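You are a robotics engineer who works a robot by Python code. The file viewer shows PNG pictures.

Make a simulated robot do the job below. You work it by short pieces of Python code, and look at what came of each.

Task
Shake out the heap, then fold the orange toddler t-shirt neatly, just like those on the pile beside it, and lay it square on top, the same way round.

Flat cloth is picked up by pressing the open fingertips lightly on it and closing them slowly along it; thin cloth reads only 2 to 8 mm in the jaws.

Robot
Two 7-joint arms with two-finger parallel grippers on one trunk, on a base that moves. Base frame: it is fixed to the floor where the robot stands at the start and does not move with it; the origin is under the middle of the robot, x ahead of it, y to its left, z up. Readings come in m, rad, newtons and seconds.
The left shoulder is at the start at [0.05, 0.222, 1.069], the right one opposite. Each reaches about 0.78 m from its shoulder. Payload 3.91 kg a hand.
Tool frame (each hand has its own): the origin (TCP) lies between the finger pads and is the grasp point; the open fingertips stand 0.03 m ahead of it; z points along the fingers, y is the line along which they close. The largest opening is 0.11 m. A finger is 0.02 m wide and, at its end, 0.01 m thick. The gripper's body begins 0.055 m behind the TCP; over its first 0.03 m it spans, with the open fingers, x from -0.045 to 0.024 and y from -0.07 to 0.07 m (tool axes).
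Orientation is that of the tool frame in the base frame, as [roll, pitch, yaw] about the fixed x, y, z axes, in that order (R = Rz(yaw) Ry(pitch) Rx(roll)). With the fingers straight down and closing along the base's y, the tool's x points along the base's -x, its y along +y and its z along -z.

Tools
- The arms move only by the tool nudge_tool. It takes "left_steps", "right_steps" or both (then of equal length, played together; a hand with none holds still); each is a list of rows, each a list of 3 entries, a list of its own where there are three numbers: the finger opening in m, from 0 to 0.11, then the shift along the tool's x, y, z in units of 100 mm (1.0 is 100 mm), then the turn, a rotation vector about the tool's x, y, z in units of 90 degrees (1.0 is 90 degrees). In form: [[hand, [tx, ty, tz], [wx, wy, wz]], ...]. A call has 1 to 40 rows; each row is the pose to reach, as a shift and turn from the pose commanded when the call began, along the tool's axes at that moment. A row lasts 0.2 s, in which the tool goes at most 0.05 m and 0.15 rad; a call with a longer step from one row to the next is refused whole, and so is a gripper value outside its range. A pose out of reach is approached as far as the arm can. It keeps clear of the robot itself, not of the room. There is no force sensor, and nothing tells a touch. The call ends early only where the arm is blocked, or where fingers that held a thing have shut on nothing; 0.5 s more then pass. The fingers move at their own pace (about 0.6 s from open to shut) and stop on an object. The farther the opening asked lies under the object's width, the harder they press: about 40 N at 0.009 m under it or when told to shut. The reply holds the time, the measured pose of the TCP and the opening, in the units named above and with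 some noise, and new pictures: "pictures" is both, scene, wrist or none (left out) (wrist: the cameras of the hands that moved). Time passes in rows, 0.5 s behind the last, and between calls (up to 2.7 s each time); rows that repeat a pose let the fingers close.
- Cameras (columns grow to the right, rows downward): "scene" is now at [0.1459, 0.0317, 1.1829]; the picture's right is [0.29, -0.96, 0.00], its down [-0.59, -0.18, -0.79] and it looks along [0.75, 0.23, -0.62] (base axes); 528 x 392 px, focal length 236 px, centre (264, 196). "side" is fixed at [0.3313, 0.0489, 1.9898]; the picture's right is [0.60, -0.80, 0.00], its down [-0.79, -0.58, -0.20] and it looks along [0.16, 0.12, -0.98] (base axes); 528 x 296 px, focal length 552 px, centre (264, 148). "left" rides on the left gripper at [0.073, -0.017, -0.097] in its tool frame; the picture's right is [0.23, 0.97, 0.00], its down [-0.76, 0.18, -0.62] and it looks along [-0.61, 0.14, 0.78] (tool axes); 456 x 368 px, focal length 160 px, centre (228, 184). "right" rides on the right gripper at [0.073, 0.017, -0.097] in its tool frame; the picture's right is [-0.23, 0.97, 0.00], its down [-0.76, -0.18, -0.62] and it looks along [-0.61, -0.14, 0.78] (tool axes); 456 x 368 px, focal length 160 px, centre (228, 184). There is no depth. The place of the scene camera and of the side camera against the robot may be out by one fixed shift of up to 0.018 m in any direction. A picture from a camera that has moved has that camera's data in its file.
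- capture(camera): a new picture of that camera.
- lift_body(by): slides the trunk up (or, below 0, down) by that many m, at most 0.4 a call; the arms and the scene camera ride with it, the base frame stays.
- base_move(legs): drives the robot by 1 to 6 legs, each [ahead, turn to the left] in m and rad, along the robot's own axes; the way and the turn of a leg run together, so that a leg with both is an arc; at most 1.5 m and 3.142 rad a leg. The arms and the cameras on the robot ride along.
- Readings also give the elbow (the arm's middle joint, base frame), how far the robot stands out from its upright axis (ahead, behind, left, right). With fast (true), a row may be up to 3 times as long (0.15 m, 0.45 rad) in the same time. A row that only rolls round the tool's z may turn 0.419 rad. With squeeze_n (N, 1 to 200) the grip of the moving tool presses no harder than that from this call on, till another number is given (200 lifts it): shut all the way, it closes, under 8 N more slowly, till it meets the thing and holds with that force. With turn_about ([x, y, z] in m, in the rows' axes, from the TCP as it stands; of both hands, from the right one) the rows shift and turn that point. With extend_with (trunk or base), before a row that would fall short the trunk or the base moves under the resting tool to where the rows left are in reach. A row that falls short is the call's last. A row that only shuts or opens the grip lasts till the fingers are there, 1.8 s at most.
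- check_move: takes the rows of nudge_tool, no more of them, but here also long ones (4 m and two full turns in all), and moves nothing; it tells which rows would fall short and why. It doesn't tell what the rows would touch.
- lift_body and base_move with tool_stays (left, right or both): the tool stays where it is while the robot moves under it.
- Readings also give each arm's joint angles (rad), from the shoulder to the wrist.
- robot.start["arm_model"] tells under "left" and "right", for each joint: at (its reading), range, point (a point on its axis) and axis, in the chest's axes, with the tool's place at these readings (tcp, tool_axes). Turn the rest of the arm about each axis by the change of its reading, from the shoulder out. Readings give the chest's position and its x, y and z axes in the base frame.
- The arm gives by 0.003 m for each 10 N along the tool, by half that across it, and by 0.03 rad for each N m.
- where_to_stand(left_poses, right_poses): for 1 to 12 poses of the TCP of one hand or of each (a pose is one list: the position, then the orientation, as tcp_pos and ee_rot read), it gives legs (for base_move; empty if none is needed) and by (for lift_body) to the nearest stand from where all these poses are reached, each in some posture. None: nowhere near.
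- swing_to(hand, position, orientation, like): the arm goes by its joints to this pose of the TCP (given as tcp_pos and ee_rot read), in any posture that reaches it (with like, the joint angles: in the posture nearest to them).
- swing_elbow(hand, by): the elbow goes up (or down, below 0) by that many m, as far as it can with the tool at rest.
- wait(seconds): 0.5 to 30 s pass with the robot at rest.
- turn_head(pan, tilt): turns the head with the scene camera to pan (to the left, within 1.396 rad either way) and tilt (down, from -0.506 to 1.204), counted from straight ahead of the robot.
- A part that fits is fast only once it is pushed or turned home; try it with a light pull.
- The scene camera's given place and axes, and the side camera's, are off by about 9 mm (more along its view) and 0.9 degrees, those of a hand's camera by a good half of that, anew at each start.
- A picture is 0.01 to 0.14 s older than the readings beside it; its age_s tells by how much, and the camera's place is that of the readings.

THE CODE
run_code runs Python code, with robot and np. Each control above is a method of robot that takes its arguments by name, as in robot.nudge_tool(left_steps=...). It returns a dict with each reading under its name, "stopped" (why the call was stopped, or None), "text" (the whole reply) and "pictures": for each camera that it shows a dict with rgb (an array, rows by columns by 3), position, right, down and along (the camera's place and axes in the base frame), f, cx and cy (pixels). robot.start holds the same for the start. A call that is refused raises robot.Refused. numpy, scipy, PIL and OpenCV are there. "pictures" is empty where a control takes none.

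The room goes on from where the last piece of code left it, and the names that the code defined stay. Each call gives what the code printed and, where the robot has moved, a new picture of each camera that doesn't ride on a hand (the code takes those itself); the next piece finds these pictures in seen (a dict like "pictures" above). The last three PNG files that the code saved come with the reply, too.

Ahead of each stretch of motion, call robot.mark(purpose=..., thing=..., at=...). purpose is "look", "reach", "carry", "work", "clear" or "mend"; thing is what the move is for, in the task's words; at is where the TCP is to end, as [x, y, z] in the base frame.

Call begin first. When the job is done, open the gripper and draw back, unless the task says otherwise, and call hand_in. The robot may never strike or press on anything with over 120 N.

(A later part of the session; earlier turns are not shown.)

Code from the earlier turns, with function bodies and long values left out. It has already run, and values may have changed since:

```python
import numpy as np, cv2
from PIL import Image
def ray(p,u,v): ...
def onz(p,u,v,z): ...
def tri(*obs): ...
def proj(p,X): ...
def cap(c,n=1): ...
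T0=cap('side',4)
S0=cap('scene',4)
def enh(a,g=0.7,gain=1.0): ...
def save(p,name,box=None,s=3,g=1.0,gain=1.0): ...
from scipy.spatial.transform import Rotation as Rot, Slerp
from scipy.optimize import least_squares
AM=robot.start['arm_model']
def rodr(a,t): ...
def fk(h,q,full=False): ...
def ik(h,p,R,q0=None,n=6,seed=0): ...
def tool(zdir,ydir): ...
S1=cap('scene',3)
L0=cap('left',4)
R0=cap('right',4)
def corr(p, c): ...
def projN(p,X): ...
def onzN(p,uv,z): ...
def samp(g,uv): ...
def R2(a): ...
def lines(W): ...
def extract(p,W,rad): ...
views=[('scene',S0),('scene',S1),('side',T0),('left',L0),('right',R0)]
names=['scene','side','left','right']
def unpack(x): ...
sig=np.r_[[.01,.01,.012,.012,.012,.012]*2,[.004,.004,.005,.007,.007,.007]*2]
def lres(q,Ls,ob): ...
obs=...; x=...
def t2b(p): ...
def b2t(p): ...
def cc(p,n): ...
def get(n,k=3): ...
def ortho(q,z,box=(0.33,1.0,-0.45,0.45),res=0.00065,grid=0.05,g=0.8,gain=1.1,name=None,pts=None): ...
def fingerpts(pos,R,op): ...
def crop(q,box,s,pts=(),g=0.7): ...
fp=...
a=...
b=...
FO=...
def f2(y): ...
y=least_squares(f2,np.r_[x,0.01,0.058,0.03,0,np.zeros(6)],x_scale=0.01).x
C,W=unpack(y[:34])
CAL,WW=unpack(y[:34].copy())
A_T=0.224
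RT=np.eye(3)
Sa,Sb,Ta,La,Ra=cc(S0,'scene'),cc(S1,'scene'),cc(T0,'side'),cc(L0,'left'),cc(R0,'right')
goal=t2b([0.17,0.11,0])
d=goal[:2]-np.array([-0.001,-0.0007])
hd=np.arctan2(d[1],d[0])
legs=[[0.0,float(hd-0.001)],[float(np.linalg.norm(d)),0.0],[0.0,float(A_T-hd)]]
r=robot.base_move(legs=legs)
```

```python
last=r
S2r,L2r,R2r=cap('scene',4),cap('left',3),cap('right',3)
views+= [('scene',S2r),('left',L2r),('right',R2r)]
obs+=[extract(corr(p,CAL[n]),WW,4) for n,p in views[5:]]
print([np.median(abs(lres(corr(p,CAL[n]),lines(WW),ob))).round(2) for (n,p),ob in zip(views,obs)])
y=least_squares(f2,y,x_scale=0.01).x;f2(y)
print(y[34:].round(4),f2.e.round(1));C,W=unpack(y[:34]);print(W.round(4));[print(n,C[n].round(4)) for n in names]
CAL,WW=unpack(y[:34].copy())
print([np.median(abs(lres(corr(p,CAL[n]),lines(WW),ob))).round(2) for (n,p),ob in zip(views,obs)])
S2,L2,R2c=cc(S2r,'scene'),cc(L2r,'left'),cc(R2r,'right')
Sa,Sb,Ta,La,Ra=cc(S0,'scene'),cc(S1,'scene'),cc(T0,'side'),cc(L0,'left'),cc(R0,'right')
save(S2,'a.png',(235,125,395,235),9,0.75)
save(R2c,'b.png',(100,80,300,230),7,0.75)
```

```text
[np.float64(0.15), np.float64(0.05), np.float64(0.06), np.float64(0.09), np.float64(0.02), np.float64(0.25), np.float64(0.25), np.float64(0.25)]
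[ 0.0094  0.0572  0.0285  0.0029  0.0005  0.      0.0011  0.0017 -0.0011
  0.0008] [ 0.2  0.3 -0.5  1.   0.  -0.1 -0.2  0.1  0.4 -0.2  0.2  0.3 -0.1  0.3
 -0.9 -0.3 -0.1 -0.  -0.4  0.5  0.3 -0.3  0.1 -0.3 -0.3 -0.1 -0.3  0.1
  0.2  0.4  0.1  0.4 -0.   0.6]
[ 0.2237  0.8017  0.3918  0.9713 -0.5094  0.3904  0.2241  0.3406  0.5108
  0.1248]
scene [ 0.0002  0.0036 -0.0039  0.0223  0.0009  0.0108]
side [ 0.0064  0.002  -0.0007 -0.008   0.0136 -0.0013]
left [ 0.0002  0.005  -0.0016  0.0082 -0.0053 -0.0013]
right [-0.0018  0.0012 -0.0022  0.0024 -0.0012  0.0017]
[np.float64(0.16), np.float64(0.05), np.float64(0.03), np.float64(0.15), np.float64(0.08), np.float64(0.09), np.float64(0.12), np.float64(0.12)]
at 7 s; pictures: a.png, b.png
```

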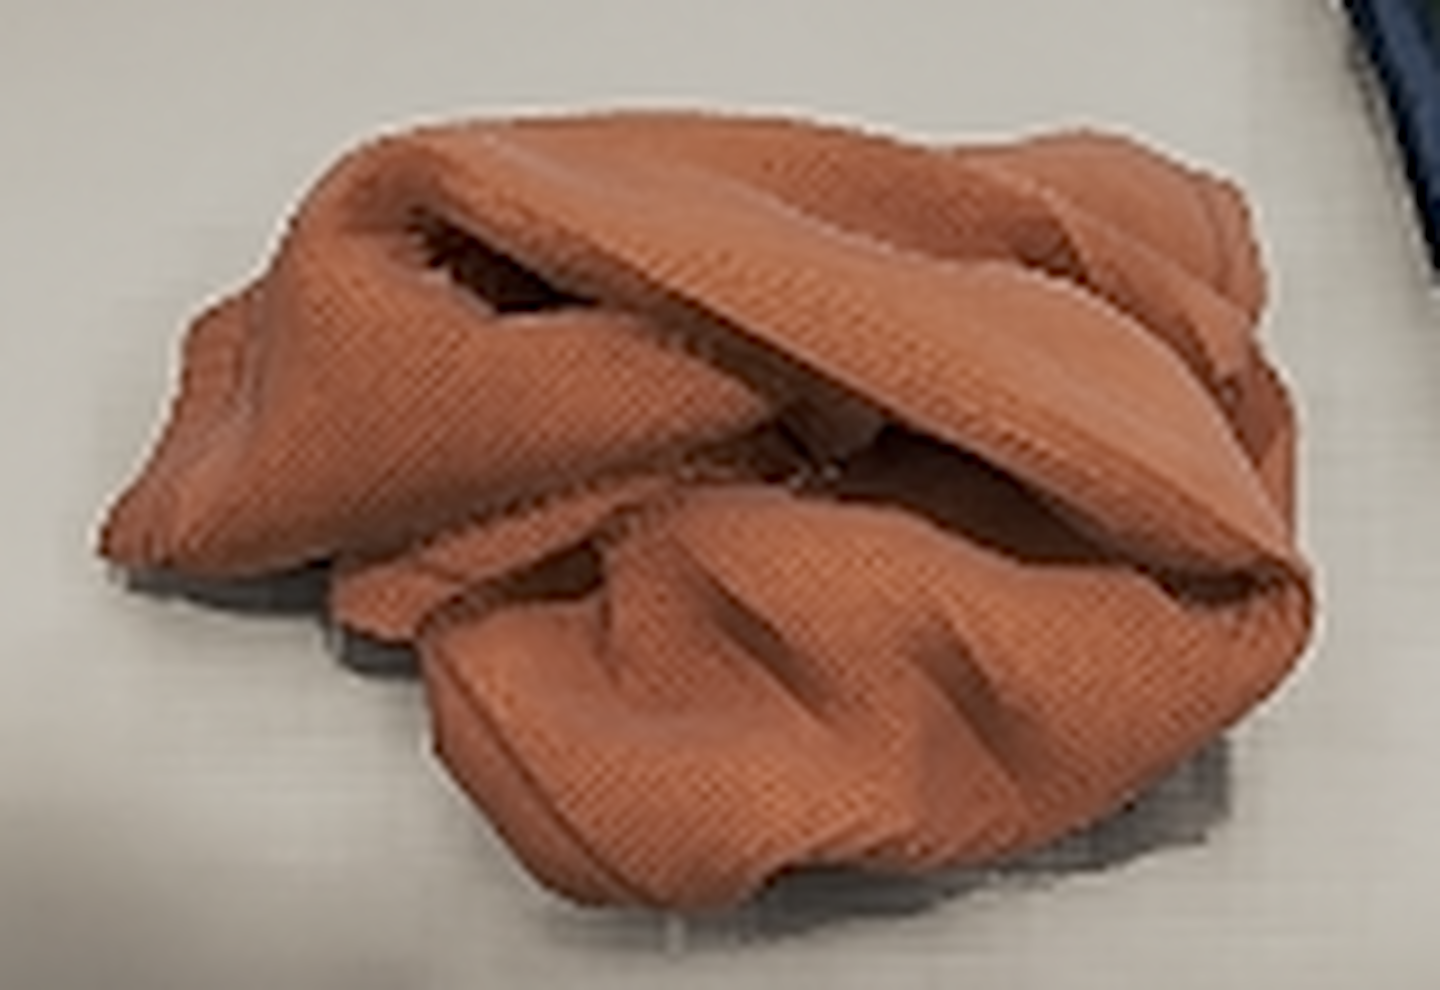

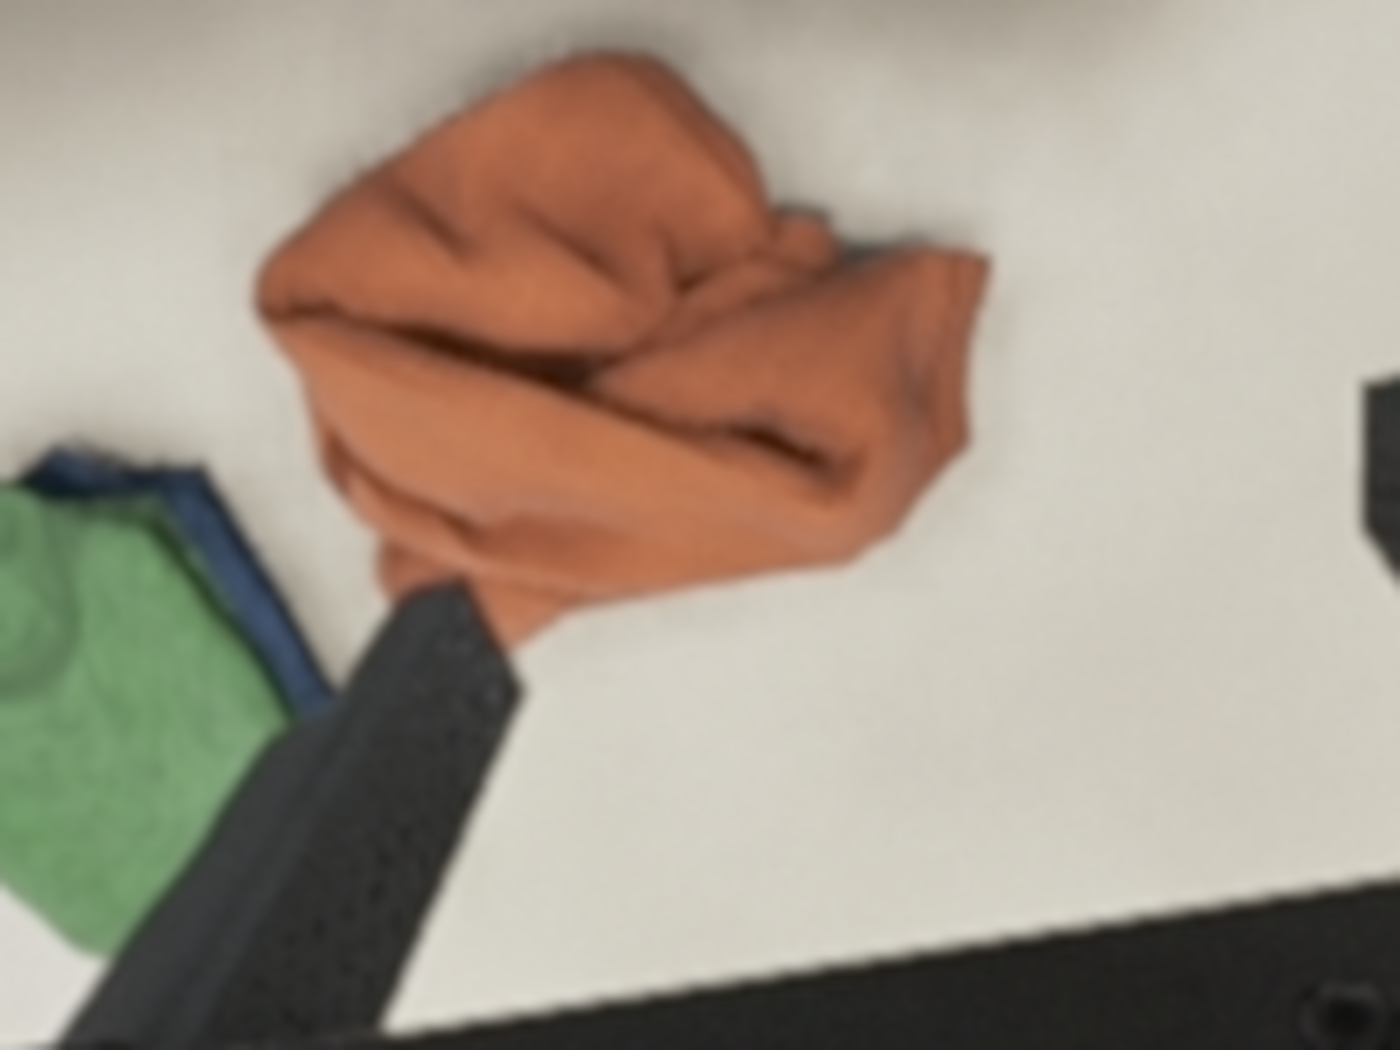

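```python
def meas(r,h):
    return b2t(r[h+'_tcp_pos']),RT.T@Rot.from_euler('xyz',r[h+'_ee_rot']).as_matrix()
CMD={h:meas(last,h) for h in('left','right')};OP={'left':0.11,'right':0.11}
def ori(yaw=0,fwd=0,lat=0):
    # fingers down, closing along Y at yaw 0 (deg); fwd: fingers lean to +X; lat: fingers lean to +Y
    R=Rot.from_euler('z',yaw,degrees=True).as_matrix()@np.diag([-1.,1,-1])
    return Rot.from_rotvec(np.radians([lat,-fwd,0])).as_matrix()@R
def tip(p,R): return np.asarray(p,float)-0.03*R[:,2]     # TCP for a fingertip place
from scipy.interpolate import PchipInterpolator, CubicSpline
def path(h,keys,ease=True):
    # keys: (n_rows, pos, R, opening); smooth through the keys
    p0,R0_=CMD[h];ts=np.r_[0,np.cumsum([k[0] for k in keys])]
    ps=np.array([p0]+[k[1] for k in keys],float);Rs=Rot.from_matrix([R0_]+[k[2] for k in keys]);ops=[OP[h]]+[k[3] for k in keys]
    t=np.arange(1,ts[-1]+1)
    if ease:
        e=1.0;T=ts[-1];v=np.minimum(1,np.minimum(t/2.2,(T+1-t)/2.2))
        # ease only inside first and last segment
        tt=t.astype(float)
        for a,b in {(0,ts[1]),(ts[-2],T)}:
            w=v[a:b];tt[a:b]=a+(b-a)*np.cumsum(w)/w.sum()
        t=np.minimum(tt,T)
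    Pp=PchipInterpolator(ts,ps)(t) if len(keys)>1 else ps[0]+np.outer(t/ts[-1],ps[1]-ps[0])
    Rr=Slerp(ts,Rs)(t).as_matrix();o=np.interp(t,ts,ops)
    return [(Pp[i],Rr[i],float(o[i])) for i in range(len(t))]
def rows(h,ps):
    p0,R0_=CMD[h]
    return [[round(float(np.clip(o,0,0.11)),4),[float(v) for v in R0_.T@(p-p0)/0.1],[float(v) for v in Rot.from_matrix(R0_.T@R).as_rotvec()/(np.pi/2)]] for p,R,o in ps]
def stepmax(h,ps):
    a=[CMD[h]]+[q[:2] for q in ps]
    return round(max(np.linalg.norm(a[i+1][0]-a[i][0]) for i in range(len(ps))),3),round(max(Rot.from_matrix(a[i][1].T@a[i+1][1]).magnitude() for i in range(len(ps))),3)
def chk(**k):
    for h in k: print(h,len(k[h]),stepmax(h,k[h]))
    r=robot.check_move(**{h+'_steps':rows(h,k[h]) for h in k});print(r['text']);return r
def state(r):
    for h in('left','right'):
        p,R=meas(r,h);print(h,'tcp',p.round(4),'tip',(p+0.03*R[:,2]).round(4),'err mm',((p-CMD[h][0])*1000).round(1),'rot err',Rot.from_matrix(R@CMD[h][1].T).as_rotvec().round(3),'open',r[h+'_opening'],'q',r[h+'_joint angles'],'elbow',b2t(r[h+'_elbow']).round(2))
    print('t',r['time'],'chest',b2t(r['chest position']).round(3),'stopped',r['stopped'])
def go(left=None,right=None,**kw):
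    global last
    k={h:v for h,v in(('left',left),('right',right)) if v is not None}
    r=robot.nudge_tool(**{h+'_steps':rows(h,k[h]) for h in k},**kw);last=r
    for h in k:
        OP[h]=k[h][-1][2]
        CMD[h]=meas(r,h) if r['stopped'] else (np.array(k[h][-1][0]),k[h][-1][1])
    state(r)
    if r['stopped']: print(r['text'])
    return r
def mark(purpose,thing,p): robot.mark(purpose=purpose,thing=thing,at=[round(float(v),3) for v in t2b(p)])
SH='orange toddler t-shirt'
state(last)
RL=ori(-15);RR=ori(90)
pl=path('left',[(13,tip([0.568,0.13,0.885],RL),RL,0.06)])
pr=path('right',[(13,tip([0.63,-0.07,0.885],RR),RR,0.055)])
chk(left=pl,right=pr);
```

```text
left tcp [0.5365 0.3977 1.0811] tip [0.5365 0.3976 1.0511] err mm [0. 0. 0.] rot err [0. 0. 0.] open 0.11 q [-0.309, 2.25, 0.654, 1.871, 2.257, -1.595, 0.639] elbow [0.3  0.56 1.25]
right tcp [0.5115 0.1202 1.0859] tip [0.5114 0.1203 1.0559] err mm [0. 0. 0.] rot err [0. 0. 0.] open 0.11 q [2.159, 0.236, -1.538, 1.655, -0.979, 1.679, -1.681] elbow [ 0.46 -0.16  1.23]
t 6.6 chest [0.171 0.111 1.069] stopped None
left 13 (np.float64(0.027), 0.022)
right 13 (np.float64(0.024), 0.134)
left hand would fall short: row 10, 11, 12, 13 (row 10: joint 1, 2 at its end (1 is at the shoulder); short by 0.028 m and 0.017 rad; the last pose is in reach with the trunk moved by 0.05 m; with extend_with the robot looks for a place from which the rows are in reach)
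right hand would fall short: row 9, 10, 11, 12, 13 (row 9: joint 7 at its end (1 is at the shoulder); short by 0.007 m and 0.052 rad; another posture of the arm reaches the last pose; with extend_with the robot looks for a place from which the rows are in reach)
at 7 s; pictures: scene, side
```

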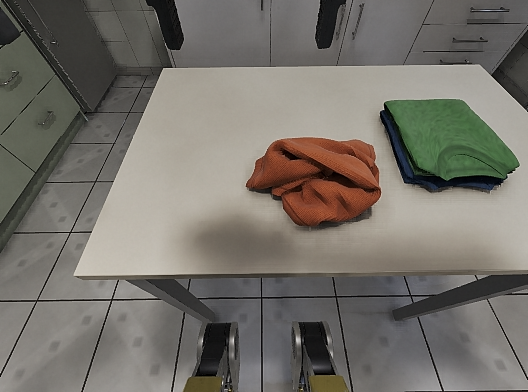

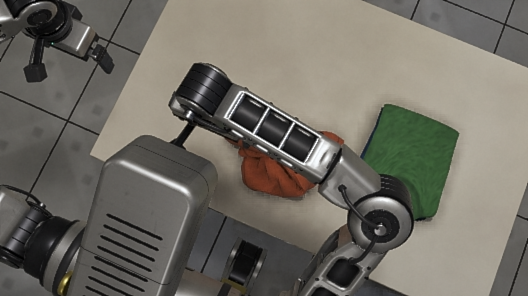

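```python
def chest(r=None):
    r=r or last;return b2t(r['chest position']),RT.T@np.array(r['chest axes']).T
def toch(p,R,dz=0,ch=None):
    c,A=ch or chest();U,_,Vt=np.linalg.svd(A);A=U@Vt
    return A.T@(np.asarray(p)-c-[0,0,dz]),A.T@R
def sols(h,p,R,dz=0,n=24,ch=None):
    pc,Rc=toch(p,R,dz,ch);m=AM[h];lo,hi=np.array(m['range']).T;mid=(lo+hi)/2;hw=(hi-lo)/2;rs=np.random.RandomState(1);out=[]
    for k in range(n):
        s=lo+(hi-lo)*rs.uniform(.1,.9,7)
        def f(q):
            a,b=fk(h,q);return np.r_[a-pc,0.2*Rot.from_matrix(b@Rc.T).as_rotvec(),0.01*((q-mid)/hw)**3]
        r=least_squares(f,s,bounds=(lo,hi),max_nfev=60)
        if np.linalg.norm(r.fun[:6])<0.003 and not any(np.abs(r.x-o).max()<0.3 for o in out): out.append(r.x)
    for q in out: print('  ',h,q.round(2),'margin',np.minimum(q-lo,hi-q).min().round(2),'elbow',fk(h,q,True)[2][3].round(2))
    return out
for h,p,R,nm in [('left',[0.568,0.13,0.83],ori(-15),'grasp'),('left',[0.568,0.13,0.83],ori(-90),'yaw-90'),('left',[0.568,0.13,0.83],ori(90),'yaw90'),('right',[0.63,-0.07,0.83],ori(90),'yaw90'),('right',[0.63,-0.07,0.83],ori(0),'yaw0'),('right',[0.63,-0.07,0.83],ori(-90),'yaw-90')]:
    print(nm);sols(h,p,R,n=14)
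```

```text
grasp
   left [ 1.63  0.32 -1.8   1.76 -1.56  1.36 -1.97] margin 0.65 elbow [0.34 0.3  0.01]
   left [ 1.58  0.33 -1.74  1.76  1.55 -1.4   1.17] margin 0.6 elbow [ 0.34  0.3  -0.  ]
yaw-90
   left [ 1.58  0.33 -1.74  1.76  1.55 -1.4  -0.14] margin 0.6 elbow [ 0.34  0.3  -0.  ]
yaw90
   left [ 1.63  0.32 -1.8   1.76 -1.55  1.36 -0.14] margin 0.65 elbow [0.34 0.3  0.01]
   left [ 1.55  0.33 -1.71  1.75  1.53 -1.43  3.  ] margin 0.0 elbow [ 0.34  0.3  -0.01]
yaw90
   right [-1.15  2.57  0.82  1.72 -1.25  1.03  2.49] margin 0.0 elbow [ 0.29 -0.37  0.09]
   right [-1.15  2.57  0.82  1.72  1.89 -1.03 -0.65] margin 0.0 elbow [ 0.29 -0.37  0.09]
   right [ 1.53  0.73 -1.68  1.71  1.52 -1.44 -0.59] margin 0.57 elbow [ 0.28 -0.41 -0.01]
yaw0
   right [ 1.58  0.73 -1.74  1.71 -1.59  1.4  -2.16] margin 0.6 elbow [ 0.29 -0.41 -0.  ]
   right [ 1.53  0.73 -1.68  1.71  1.52 -1.44  0.98] margin 0.57 elbow [ 0.28 -0.41 -0.01]
   right [-1.15  2.57  0.82  1.72  1.89 -1.03  0.92] margin 0.0 elbow [ 0.29 -0.37  0.09]
   right [-1.15  2.57  0.82  1.72 -1.26  1.03 -2.22] margin 0.0 elbow [ 0.29 -0.37  0.09]
yaw-90
   right [ 1.58  0.73 -1.74  1.71 -1.59  1.41 -0.59] margin 0.6 elbow [ 0.29 -0.41 -0.  ]
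   right [ 1.52  0.73 -1.66  1.71  1.51 -1.45  2.55] margin 0.46 elbow [ 0.28 -0.41 -0.01]
   right [-1.15  2.57  0.82  1.72 -1.26  1.03 -0.65] margin 0.0 elbow [ 0.29 -0.37  0.09]
   right [-1.15  2.57  0.82  1.72  1.89 -1.03  2.49] margin 0.0 elbow [ 0.29 -0.37  0.09]
at 7 s; pictures: none, as the robot has not moved
```

```python
def ikq(h,p,R,q0,dz=0,ch=None):
    pc,Rc=toch(p,R,dz,ch);m=AM[h];lo,hi=np.array(m['range']).T;q0=np.clip(np.array(q0,float),lo+1e-3,hi-1e-3)
    def f(q):
        a,b=fk(h,q);return np.r_[a-pc,0.2*Rot.from_matrix(b@Rc.T).as_rotvec(),0.001*(q-q0)]
    r=least_squares(f,q0,bounds=(lo,hi));return r.x,np.linalg.norm(r.fun[:6])
HL=tip([0.568,0.14,0.93],RL);HR=tip([0.63,-0.07,0.93],RR)
qL,e=ikq('left',HL,RL,[1.7,0.45,-1.74,1.76,1.55,-1.5,1.17]);print(qL.round(2),e)
qR,e=ikq('right',HR,RR,[1.7,0.73,-1.68,1.71,1.52,-1.5,-0.59]);print(qR.round(2),e)
c,A=chest()
for h,q in(('right',qR),('left',qL)):
    q0=np.array(last[h+'_joint angles'])
    for s in np.linspace(0,1,9):
        p,R,pts=fk(h,q0+s*(q-q0),True);print(h,round(s,2),'tip',(c+A@(p+0.03*R[:,2])).round(3),'wrist',(c+A@pts[5]).round(2),'elbow',(c+A@pts[3]).round(2))
```

```text
[ 1.8   0.36 -1.57  1.75  1.8  -1.61  1.14] 1.8024422289542283e-06
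[ 1.79  0.72 -1.6   1.68  1.74 -1.67 -0.61] 1.6839587120565507e-06
right 0.0 tip [0.511 0.12  1.056] wrist [0.51 0.12 1.28] elbow [ 0.46 -0.16  1.23]
right 0.12 tip [0.469 0.201 1.083] wrist [0.53 0.1  1.27] elbow [ 0.47 -0.18  1.22]
right 0.25 tip [0.476 0.258 1.161] wrist [0.55 0.07 1.25] elbow [ 0.47 -0.2   1.21]
right 0.38 tip [0.549 0.271 1.237] wrist [0.57 0.05 1.24] elbow [ 0.47 -0.21  1.19]
right 0.5 tip [0.661 0.233 1.258] wrist [0.59 0.03 1.23] elbow [ 0.47 -0.23  1.18]
right 0.62 tip [0.758 0.158 1.204] wrist [0.6  0.   1.21] elbow [ 0.47 -0.25  1.16]
right 0.75 tip [0.79  0.071 1.095] wrist [ 0.61 -0.02  1.19] elbow [ 0.46 -0.26  1.15]
right 0.88 tip [ 0.738 -0.008  0.987] wrist [ 0.62 -0.05  1.17] elbow [ 0.46 -0.28  1.13]
right 1.0 tip [ 0.63 -0.07  0.93] wrist [ 0.63 -0.07  1.15] elbow [ 0.45 -0.29  1.12]
left 0.0 tip [0.536 0.398 1.051] wrist [0.54 0.4  1.27] elbow [0.3  0.56 1.25]
left 0.12 tip [0.528 0.465 1.04 ] wrist [0.51 0.5  1.26] elbow [0.25 0.6  1.2 ]
left 0.25 tip [0.524 0.489 1.004] wrist [0.5  0.56 1.21] elbow [0.23 0.62 1.14]
left 0.38 tip [0.538 0.467 0.963] wrist [0.51 0.57 1.15] elbow [0.24 0.63 1.07]
left 0.5 tip [0.561 0.405 0.935] wrist [0.55 0.54 1.11] elbow [0.29 0.62 1.02]
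left 0.62 tip [0.578 0.32  0.927] wrist [0.6  0.46 1.1 ] elbow [0.36 0.59 1.  ]
left 0.75 tip [0.58  0.236 0.931] wrist [0.62 0.35 1.12] elbow [0.43 0.54 1.02]
left 0.88 tip [0.571 0.172 0.932] wrist [0.6  0.24 1.14] elbow [0.48 0.48 1.07]
left 1.0 tip [0.568 0.14  0.93 ] wrist [0.57 0.14 1.15] elbow [0.5  0.42 1.13]
at 7 s; pictures: none, as the robot has not moved
```

```python
def swing(h,p,R,like):
    global last
    r=robot.swing_to(hand=h,position=[float(v) for v in t2b(p)],orientation=[float(v) for v in Rot.from_matrix(RT@R).as_euler('xyz')],like=[float(v) for v in like]);last=r
    CMD[h]=(np.array(p),R) if not r['stopped'] else meas(r,h);state(r);return r
mark('reach',SH+' (sleeve)',HR)
try:
    swing('right',HR,RR,qR)
    mark('reach',SH+' (banded edge)',HL)
    swing('left',HL,RL,qL)
except robot.Refused as e: print('refused',e)
L3,R3=get('left'),get('right')
save(L3,'a.png',(60,0,400,230),4,0.75);save(R3,'b.png',(60,0,400,230),4,0.75)
```

```text
left tcp [0.5368 0.3973 1.0811] tip [0.5368 0.3973 1.0511] err mm [ 0.2 -0.4  0. ] rot err [0. 0. 0.] open 0.11 q [-0.309, 2.25, 0.653, 1.871, 2.257, -1.593, 0.639] elbow [0.3  0.56 1.25]
right tcp [ 0.6299 -0.0706  0.9595] tip [ 0.6298 -0.0705  0.9295] err mm [-0.1 -0.6 -0.5] rot err [ 0.002  0.    -0.   ] open 0.11 q [1.751, 0.726, -1.553, 1.686, 1.723, -1.689, -0.604] elbow [ 0.45 -0.29  1.11]
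t 11.6 chest [0.171 0.111 1.069] stopped None
refused it found no way there; nothing moved
at 12 s; pictures: scene, side, a.png, b.png
```

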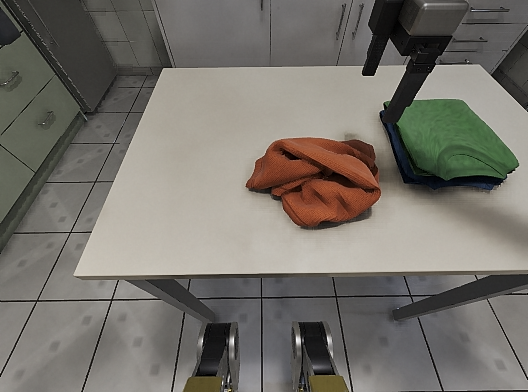

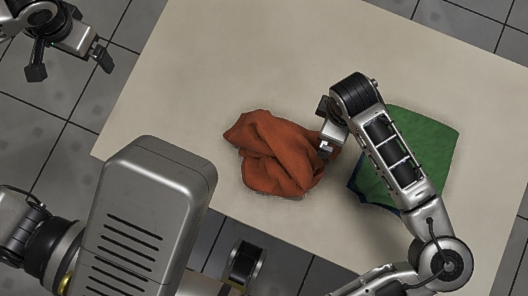

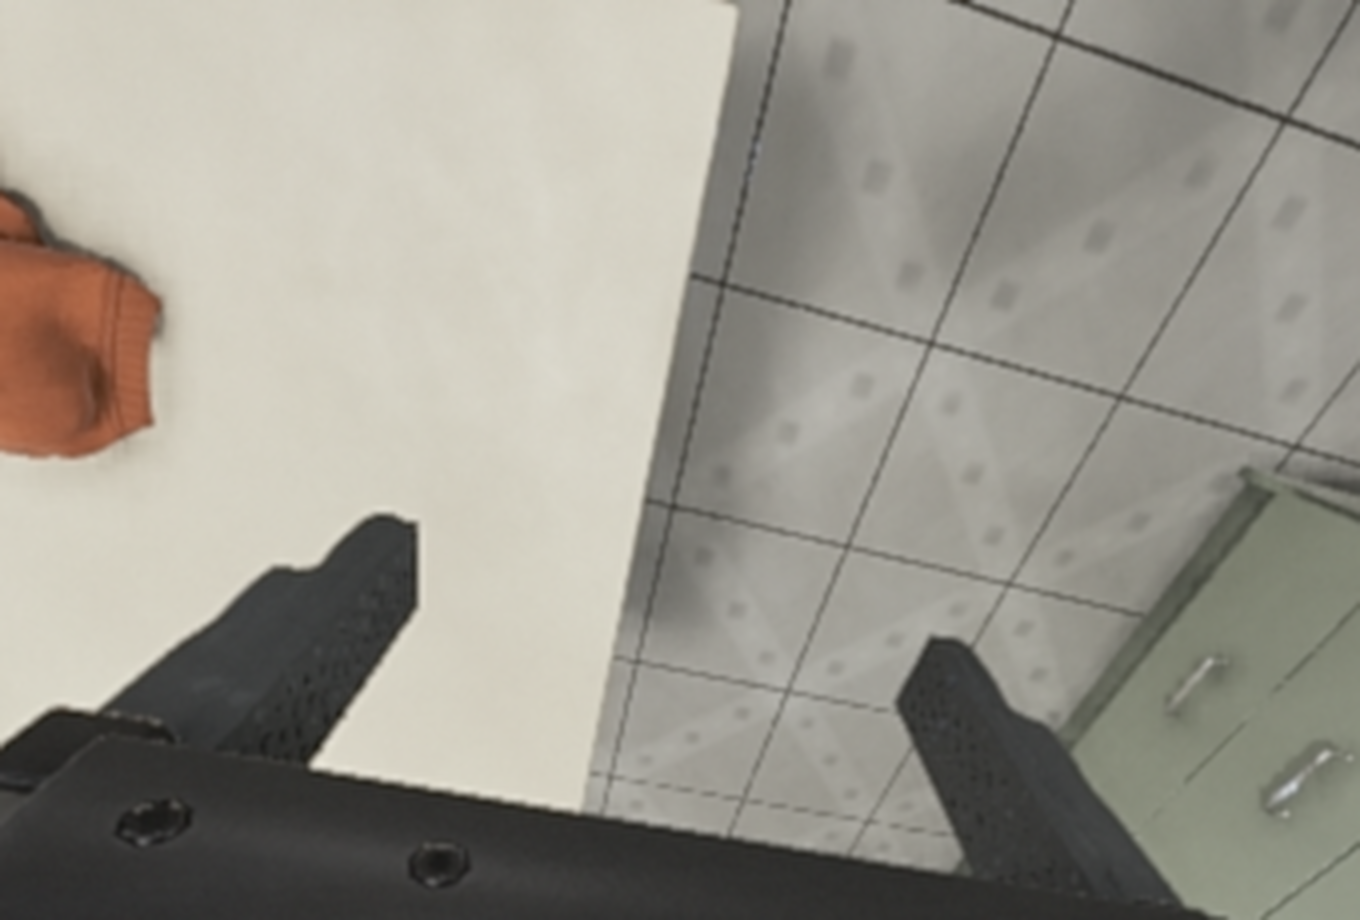

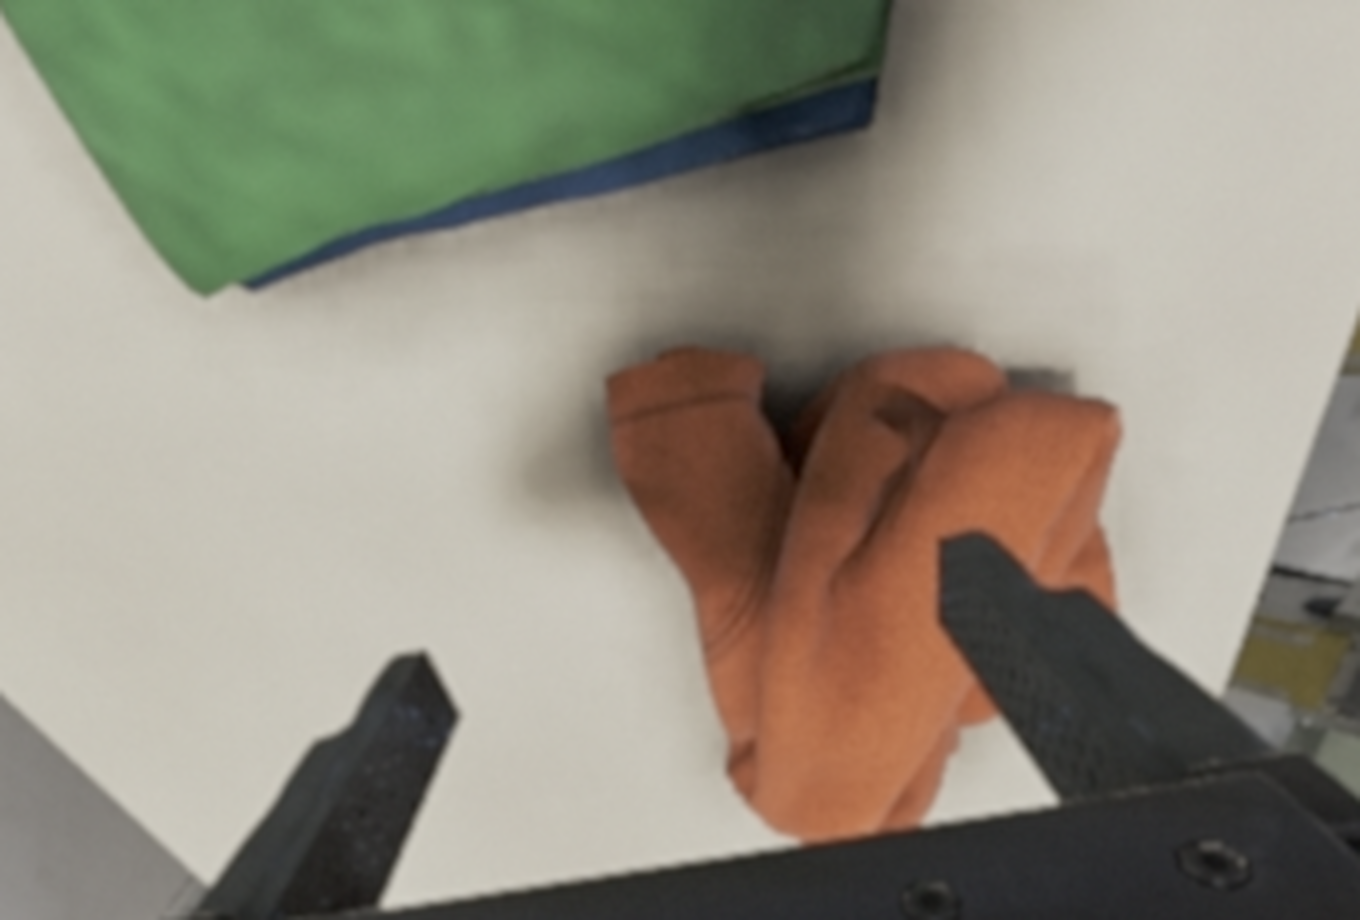

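```python
done=False
for tp,lk in [([0.568,0.17,0.93],[1.6,0.5,-1.5,1.75,1.7,-1.5,1.14]),([0.568,0.20,0.93],[1.3,0.7,-1.2,1.8,1.6,-1.4,1.2]),([0.56,0.25,0.94],[1.3,0.9,-1.2,1.8,1.7,-1.4,1.1])]:
    HL=tip(tp,RL);q,e=ikq('left',HL,RL,lk);print(tp,q.round(2),e)
    mark('reach',SH+' (collar)',HL)
    try:
        swing('left',HL,RL,q);done=True;break
    except robot.Refused as e: print('refused',e)
if done:
    L3=get('left');save(L3,'a.png',(60,0,400,230),4,0.75)
```

```text
[0.568, 0.17, 0.93] [ 1.73  0.46 -1.49  1.82  1.75 -1.68  1.11] 1.0067626878633132e-06
refused it found no way there; nothing moved
[0.568, 0.2, 0.93] [ 1.57  0.53 -1.3   1.87  1.65 -1.83  1.09] 2.7965382549885157e-06
left tcp [0.5683 0.2003 0.96  ] tip [0.5683 0.2002 0.93  ] err mm [ 0.3  0.3 -0. ] rot err [-0.001 -0.002  0.001] open 0.11 q [1.616, 0.543, -1.349, 1.869, 1.681, -1.792, 1.086] elbow [0.49 0.47 1.08]
right tcp [ 0.6298 -0.0703  0.9598] tip [ 0.6299 -0.0702  0.9298] err mm [-0.2 -0.3 -0.2] rot err [ 0.002 -0.002  0.001] open 0.11 q [1.754, 0.724, -1.552, 1.686, 1.724, -1.691, -0.602] elbow [ 0.45 -0.29  1.11]
t 15.6 chest [0.171 0.111 1.068] stopped None
at 16 s; pictures: scene, side, a.png
```

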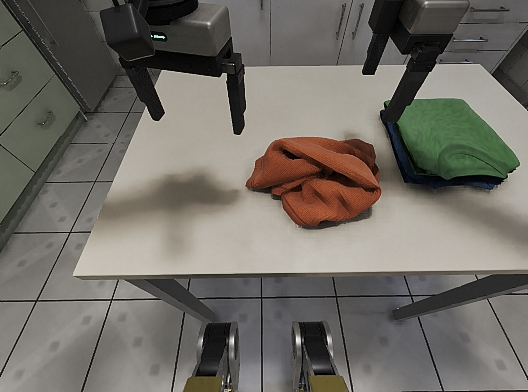

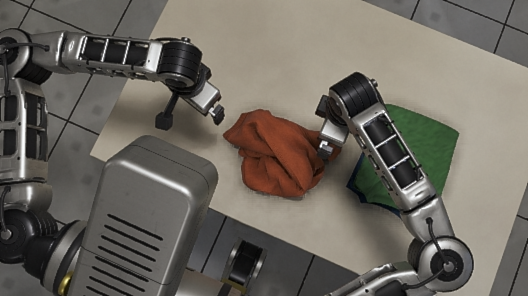

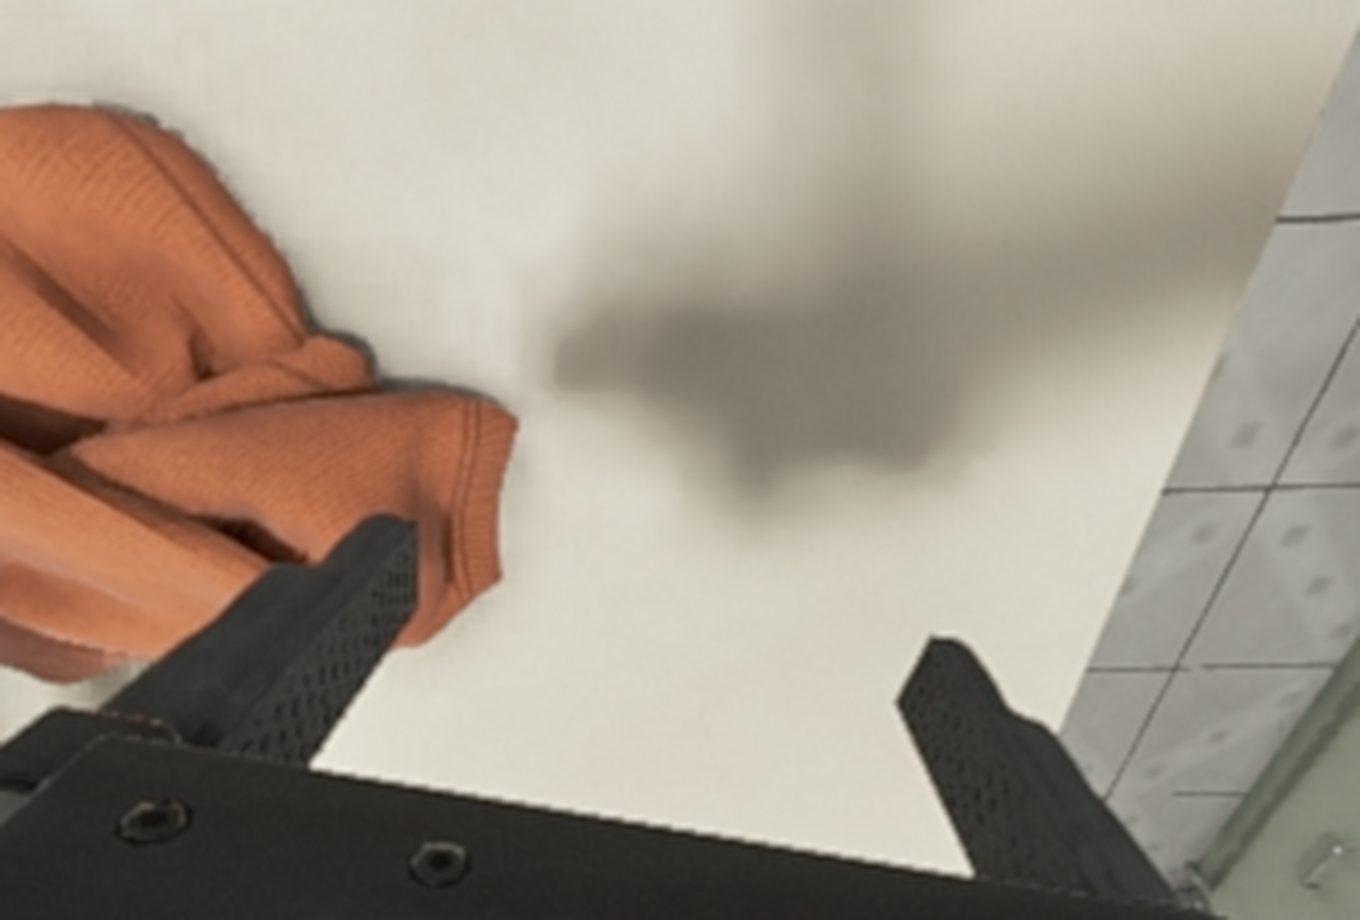

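```python
GL=np.array([0.558,0.126,0.801]);GR=np.array([0.631,-0.07,0.801])
pl=path('left',[(5,tip(GL+[0,0.008,0.06],RL),RL,0.05),(4,tip(GL,RL),RL,0.05)])
pr=path('right',[(5,tip(GR+[0,0,0.06],RR),RR,0.05),(4,tip(GR,RR),RR,0.05)])
c=chk(left=pl,right=pr)
if 'short' not in c['text']:
    mark('reach',SH+' (collar and sleeve)',tip(GL,RL))
    r=go(pl,pr)
    L4,R4=get('left'),get('right')
    save(L4,'a.png',(60,0,400,230),4,0.7);save(R4,'b.png',(60,0,400,230),4,0.7)
```

```text
left 9 (np.float64(0.024), 0.0)
right 9 (np.float64(0.018), 0.0)
every row is in reach
left tcp [0.5575 0.1252 0.8344] tip [0.5577 0.125  0.8044] err mm [-0.5 -0.8  3.4] rot err [-0.005 -0.004  0.001] open 0.05 q [1.405, 0.332, -1.536, 1.791, 1.41, -1.58, 1.197] elbow [0.51 0.41 1.02]
right tcp [ 0.6307 -0.0701  0.8335] tip [ 0.6307 -0.0701  0.8035] err mm [-0.3 -0.1  2.5] rot err [ 0.002 -0.002 -0.   ] open 0.05 q [1.524, 0.731, -1.66, 1.703, 1.52, -1.454, -0.595] elbow [ 0.45 -0.3   1.06]
t 17.9 chest [0.17  0.111 1.07 ] stopped None
at 19 s; pictures: scene, side, a.png, b.png
```

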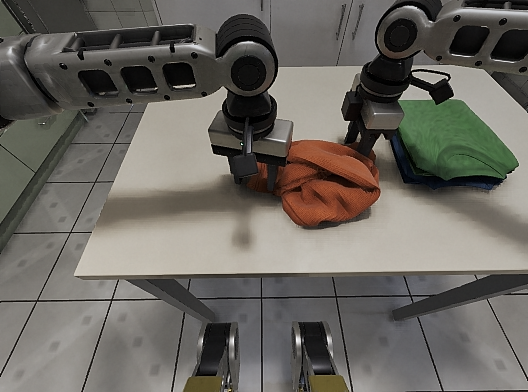

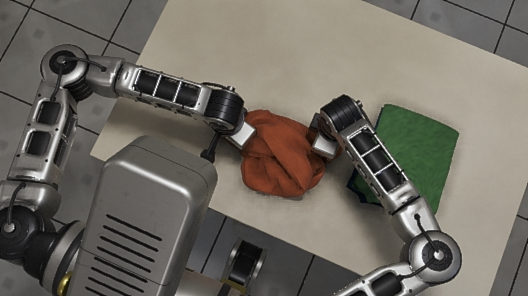

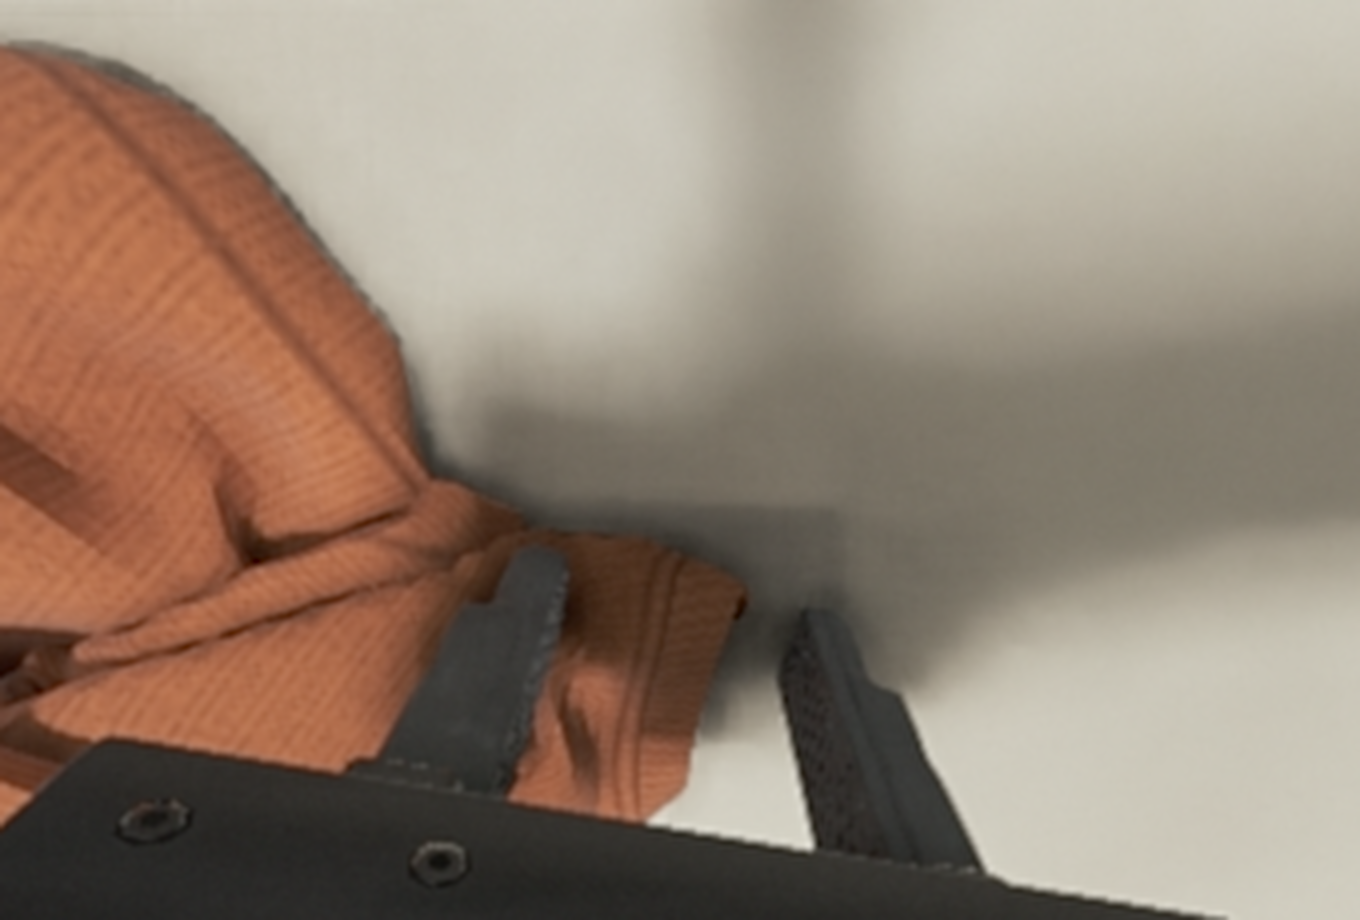

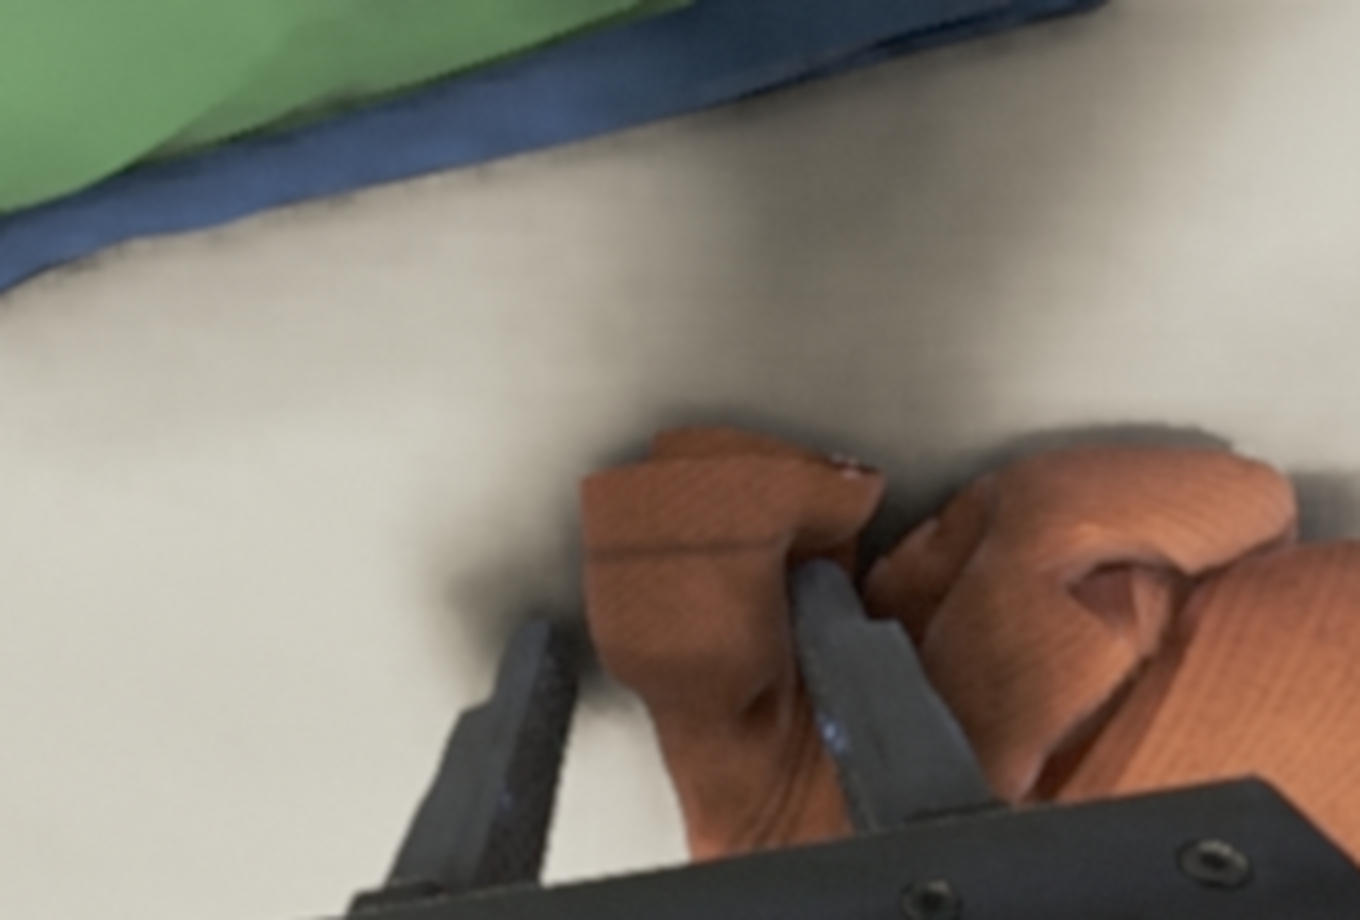

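```python
def closing(h,n=6,shift=(0,0,0),end=0.0):
    p,R=CMD[h];o=np.r_[np.linspace(OP[h],0.006,n+1)[1:],end]
    s=np.r_[np.linspace(0,1,n+1)[1:],1]
    return [(p+np.array(shift)*si,R,float(oi)) for si,oi in zip(s,o)]
mark('reach',SH+' (pinch collar and sleeve)',CMD['left'][0])
r=go(closing('left'),closing('right'))
L4,R4=get('left'),get('right')
save(L4,'a.png',(120,60,340,230),5,0.7);save(R4,'b.png',(120,60,340,230),5,0.7)
```

```text
left tcp [0.5574 0.1247 0.8341] tip [0.5574 0.1246 0.8041] err mm [-0.6 -1.3  3.1] rot err [-0.003  0.001 -0.006] open 0.0032 q [1.403, 0.328, -1.534, 1.785, 1.415, -1.585, 1.189] elbow [0.51 0.41 1.02]
right tcp [ 0.6306 -0.0697  0.8336] tip [ 0.6307 -0.0697  0.8036] err mm [-0.4  0.3  2.6] rot err [-0.    -0.004 -0.   ] open 0.008 q [1.524, 0.731, -1.66, 1.707, 1.518, -1.456, -0.592] elbow [ 0.45 -0.3   1.06]
t 26.1 chest [0.17  0.111 1.069] stopped None
at 26 s; pictures: scene, side, a.png, b.png
```

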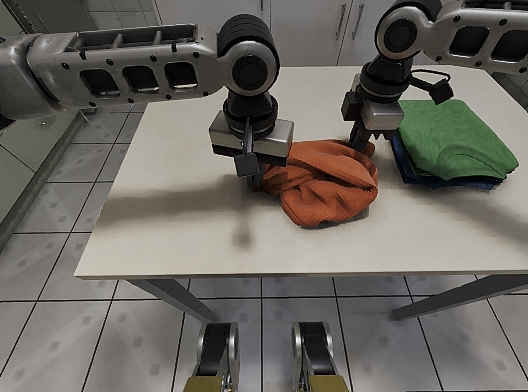

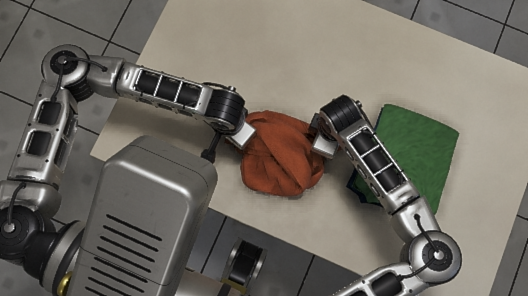

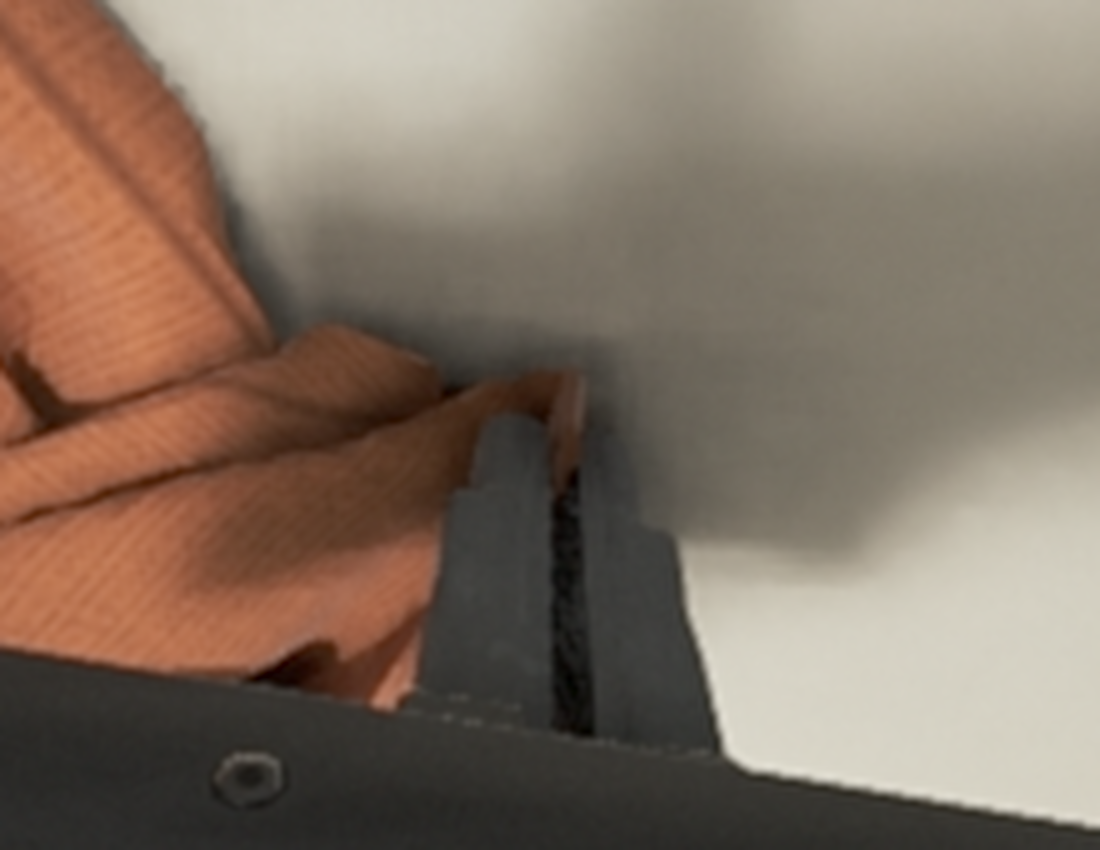

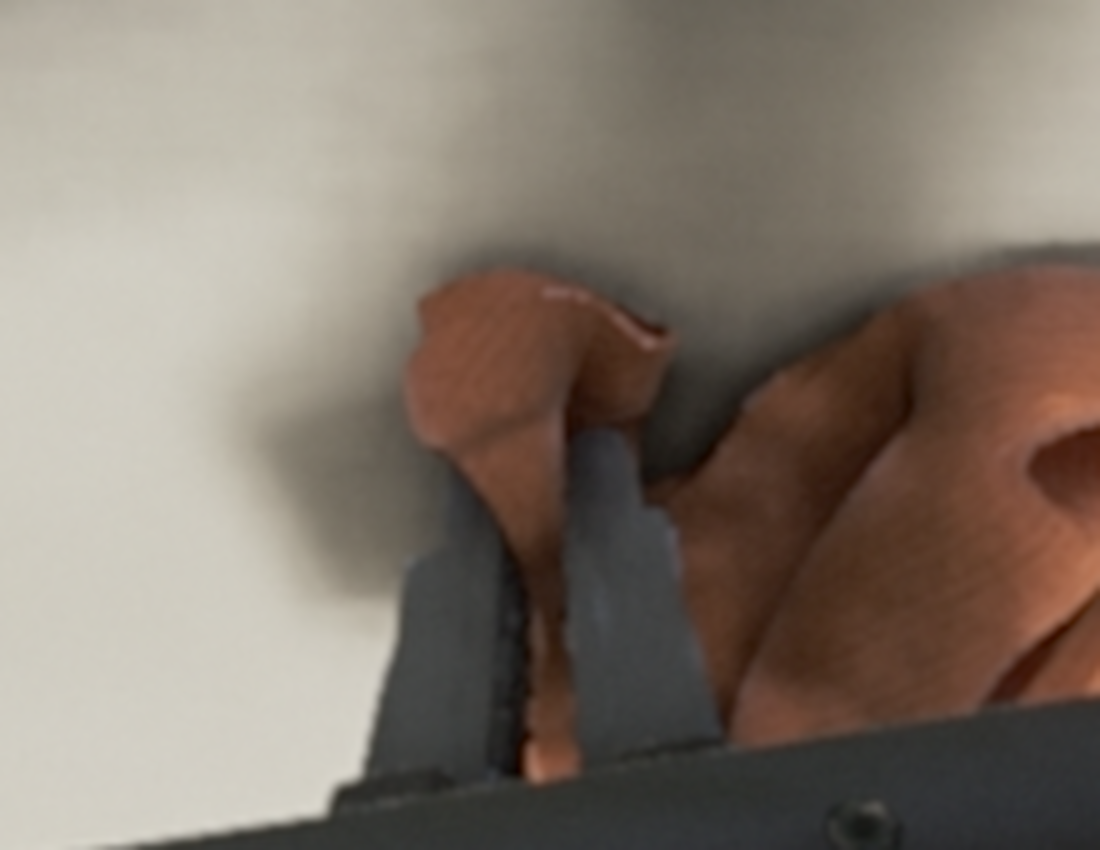

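```python
RL1=ori(-80,fwd=35,lat=-30);RR1=ori(80,fwd=35,lat=30)
pl=path('left',[(4,tip([0.565,0.15,0.90],ori(-35,8,-6)),ori(-35,8,-6),0),(10,tip([0.62,0.235,1.17],RL1),RL1,0)])
pr=path('right',[(4,tip([0.63,-0.05,0.90],ori(88,8,6)),ori(88,8,6),0),(10,tip([0.62,0.025,1.17],RR1),RR1,0)])
c=chk(left=pl,right=pr)
for h,p in(('left',pl),('right',pr)): print(ikq(h,p[-1][0],p[-1][1],last[h+'_joint angles'])[0].round(2))
```

```text
left 14 (np.float64(0.031), 0.116)
right 14 (np.float64(0.03), 0.069)
every row is in reach
[ 1.78  0.81 -0.89  1.88  1.65 -1.58 -0.24]
[ 2.    0.79 -1.19  1.87  1.72 -1.4  -0.17]
at 26 s; pictures: scene, side
```

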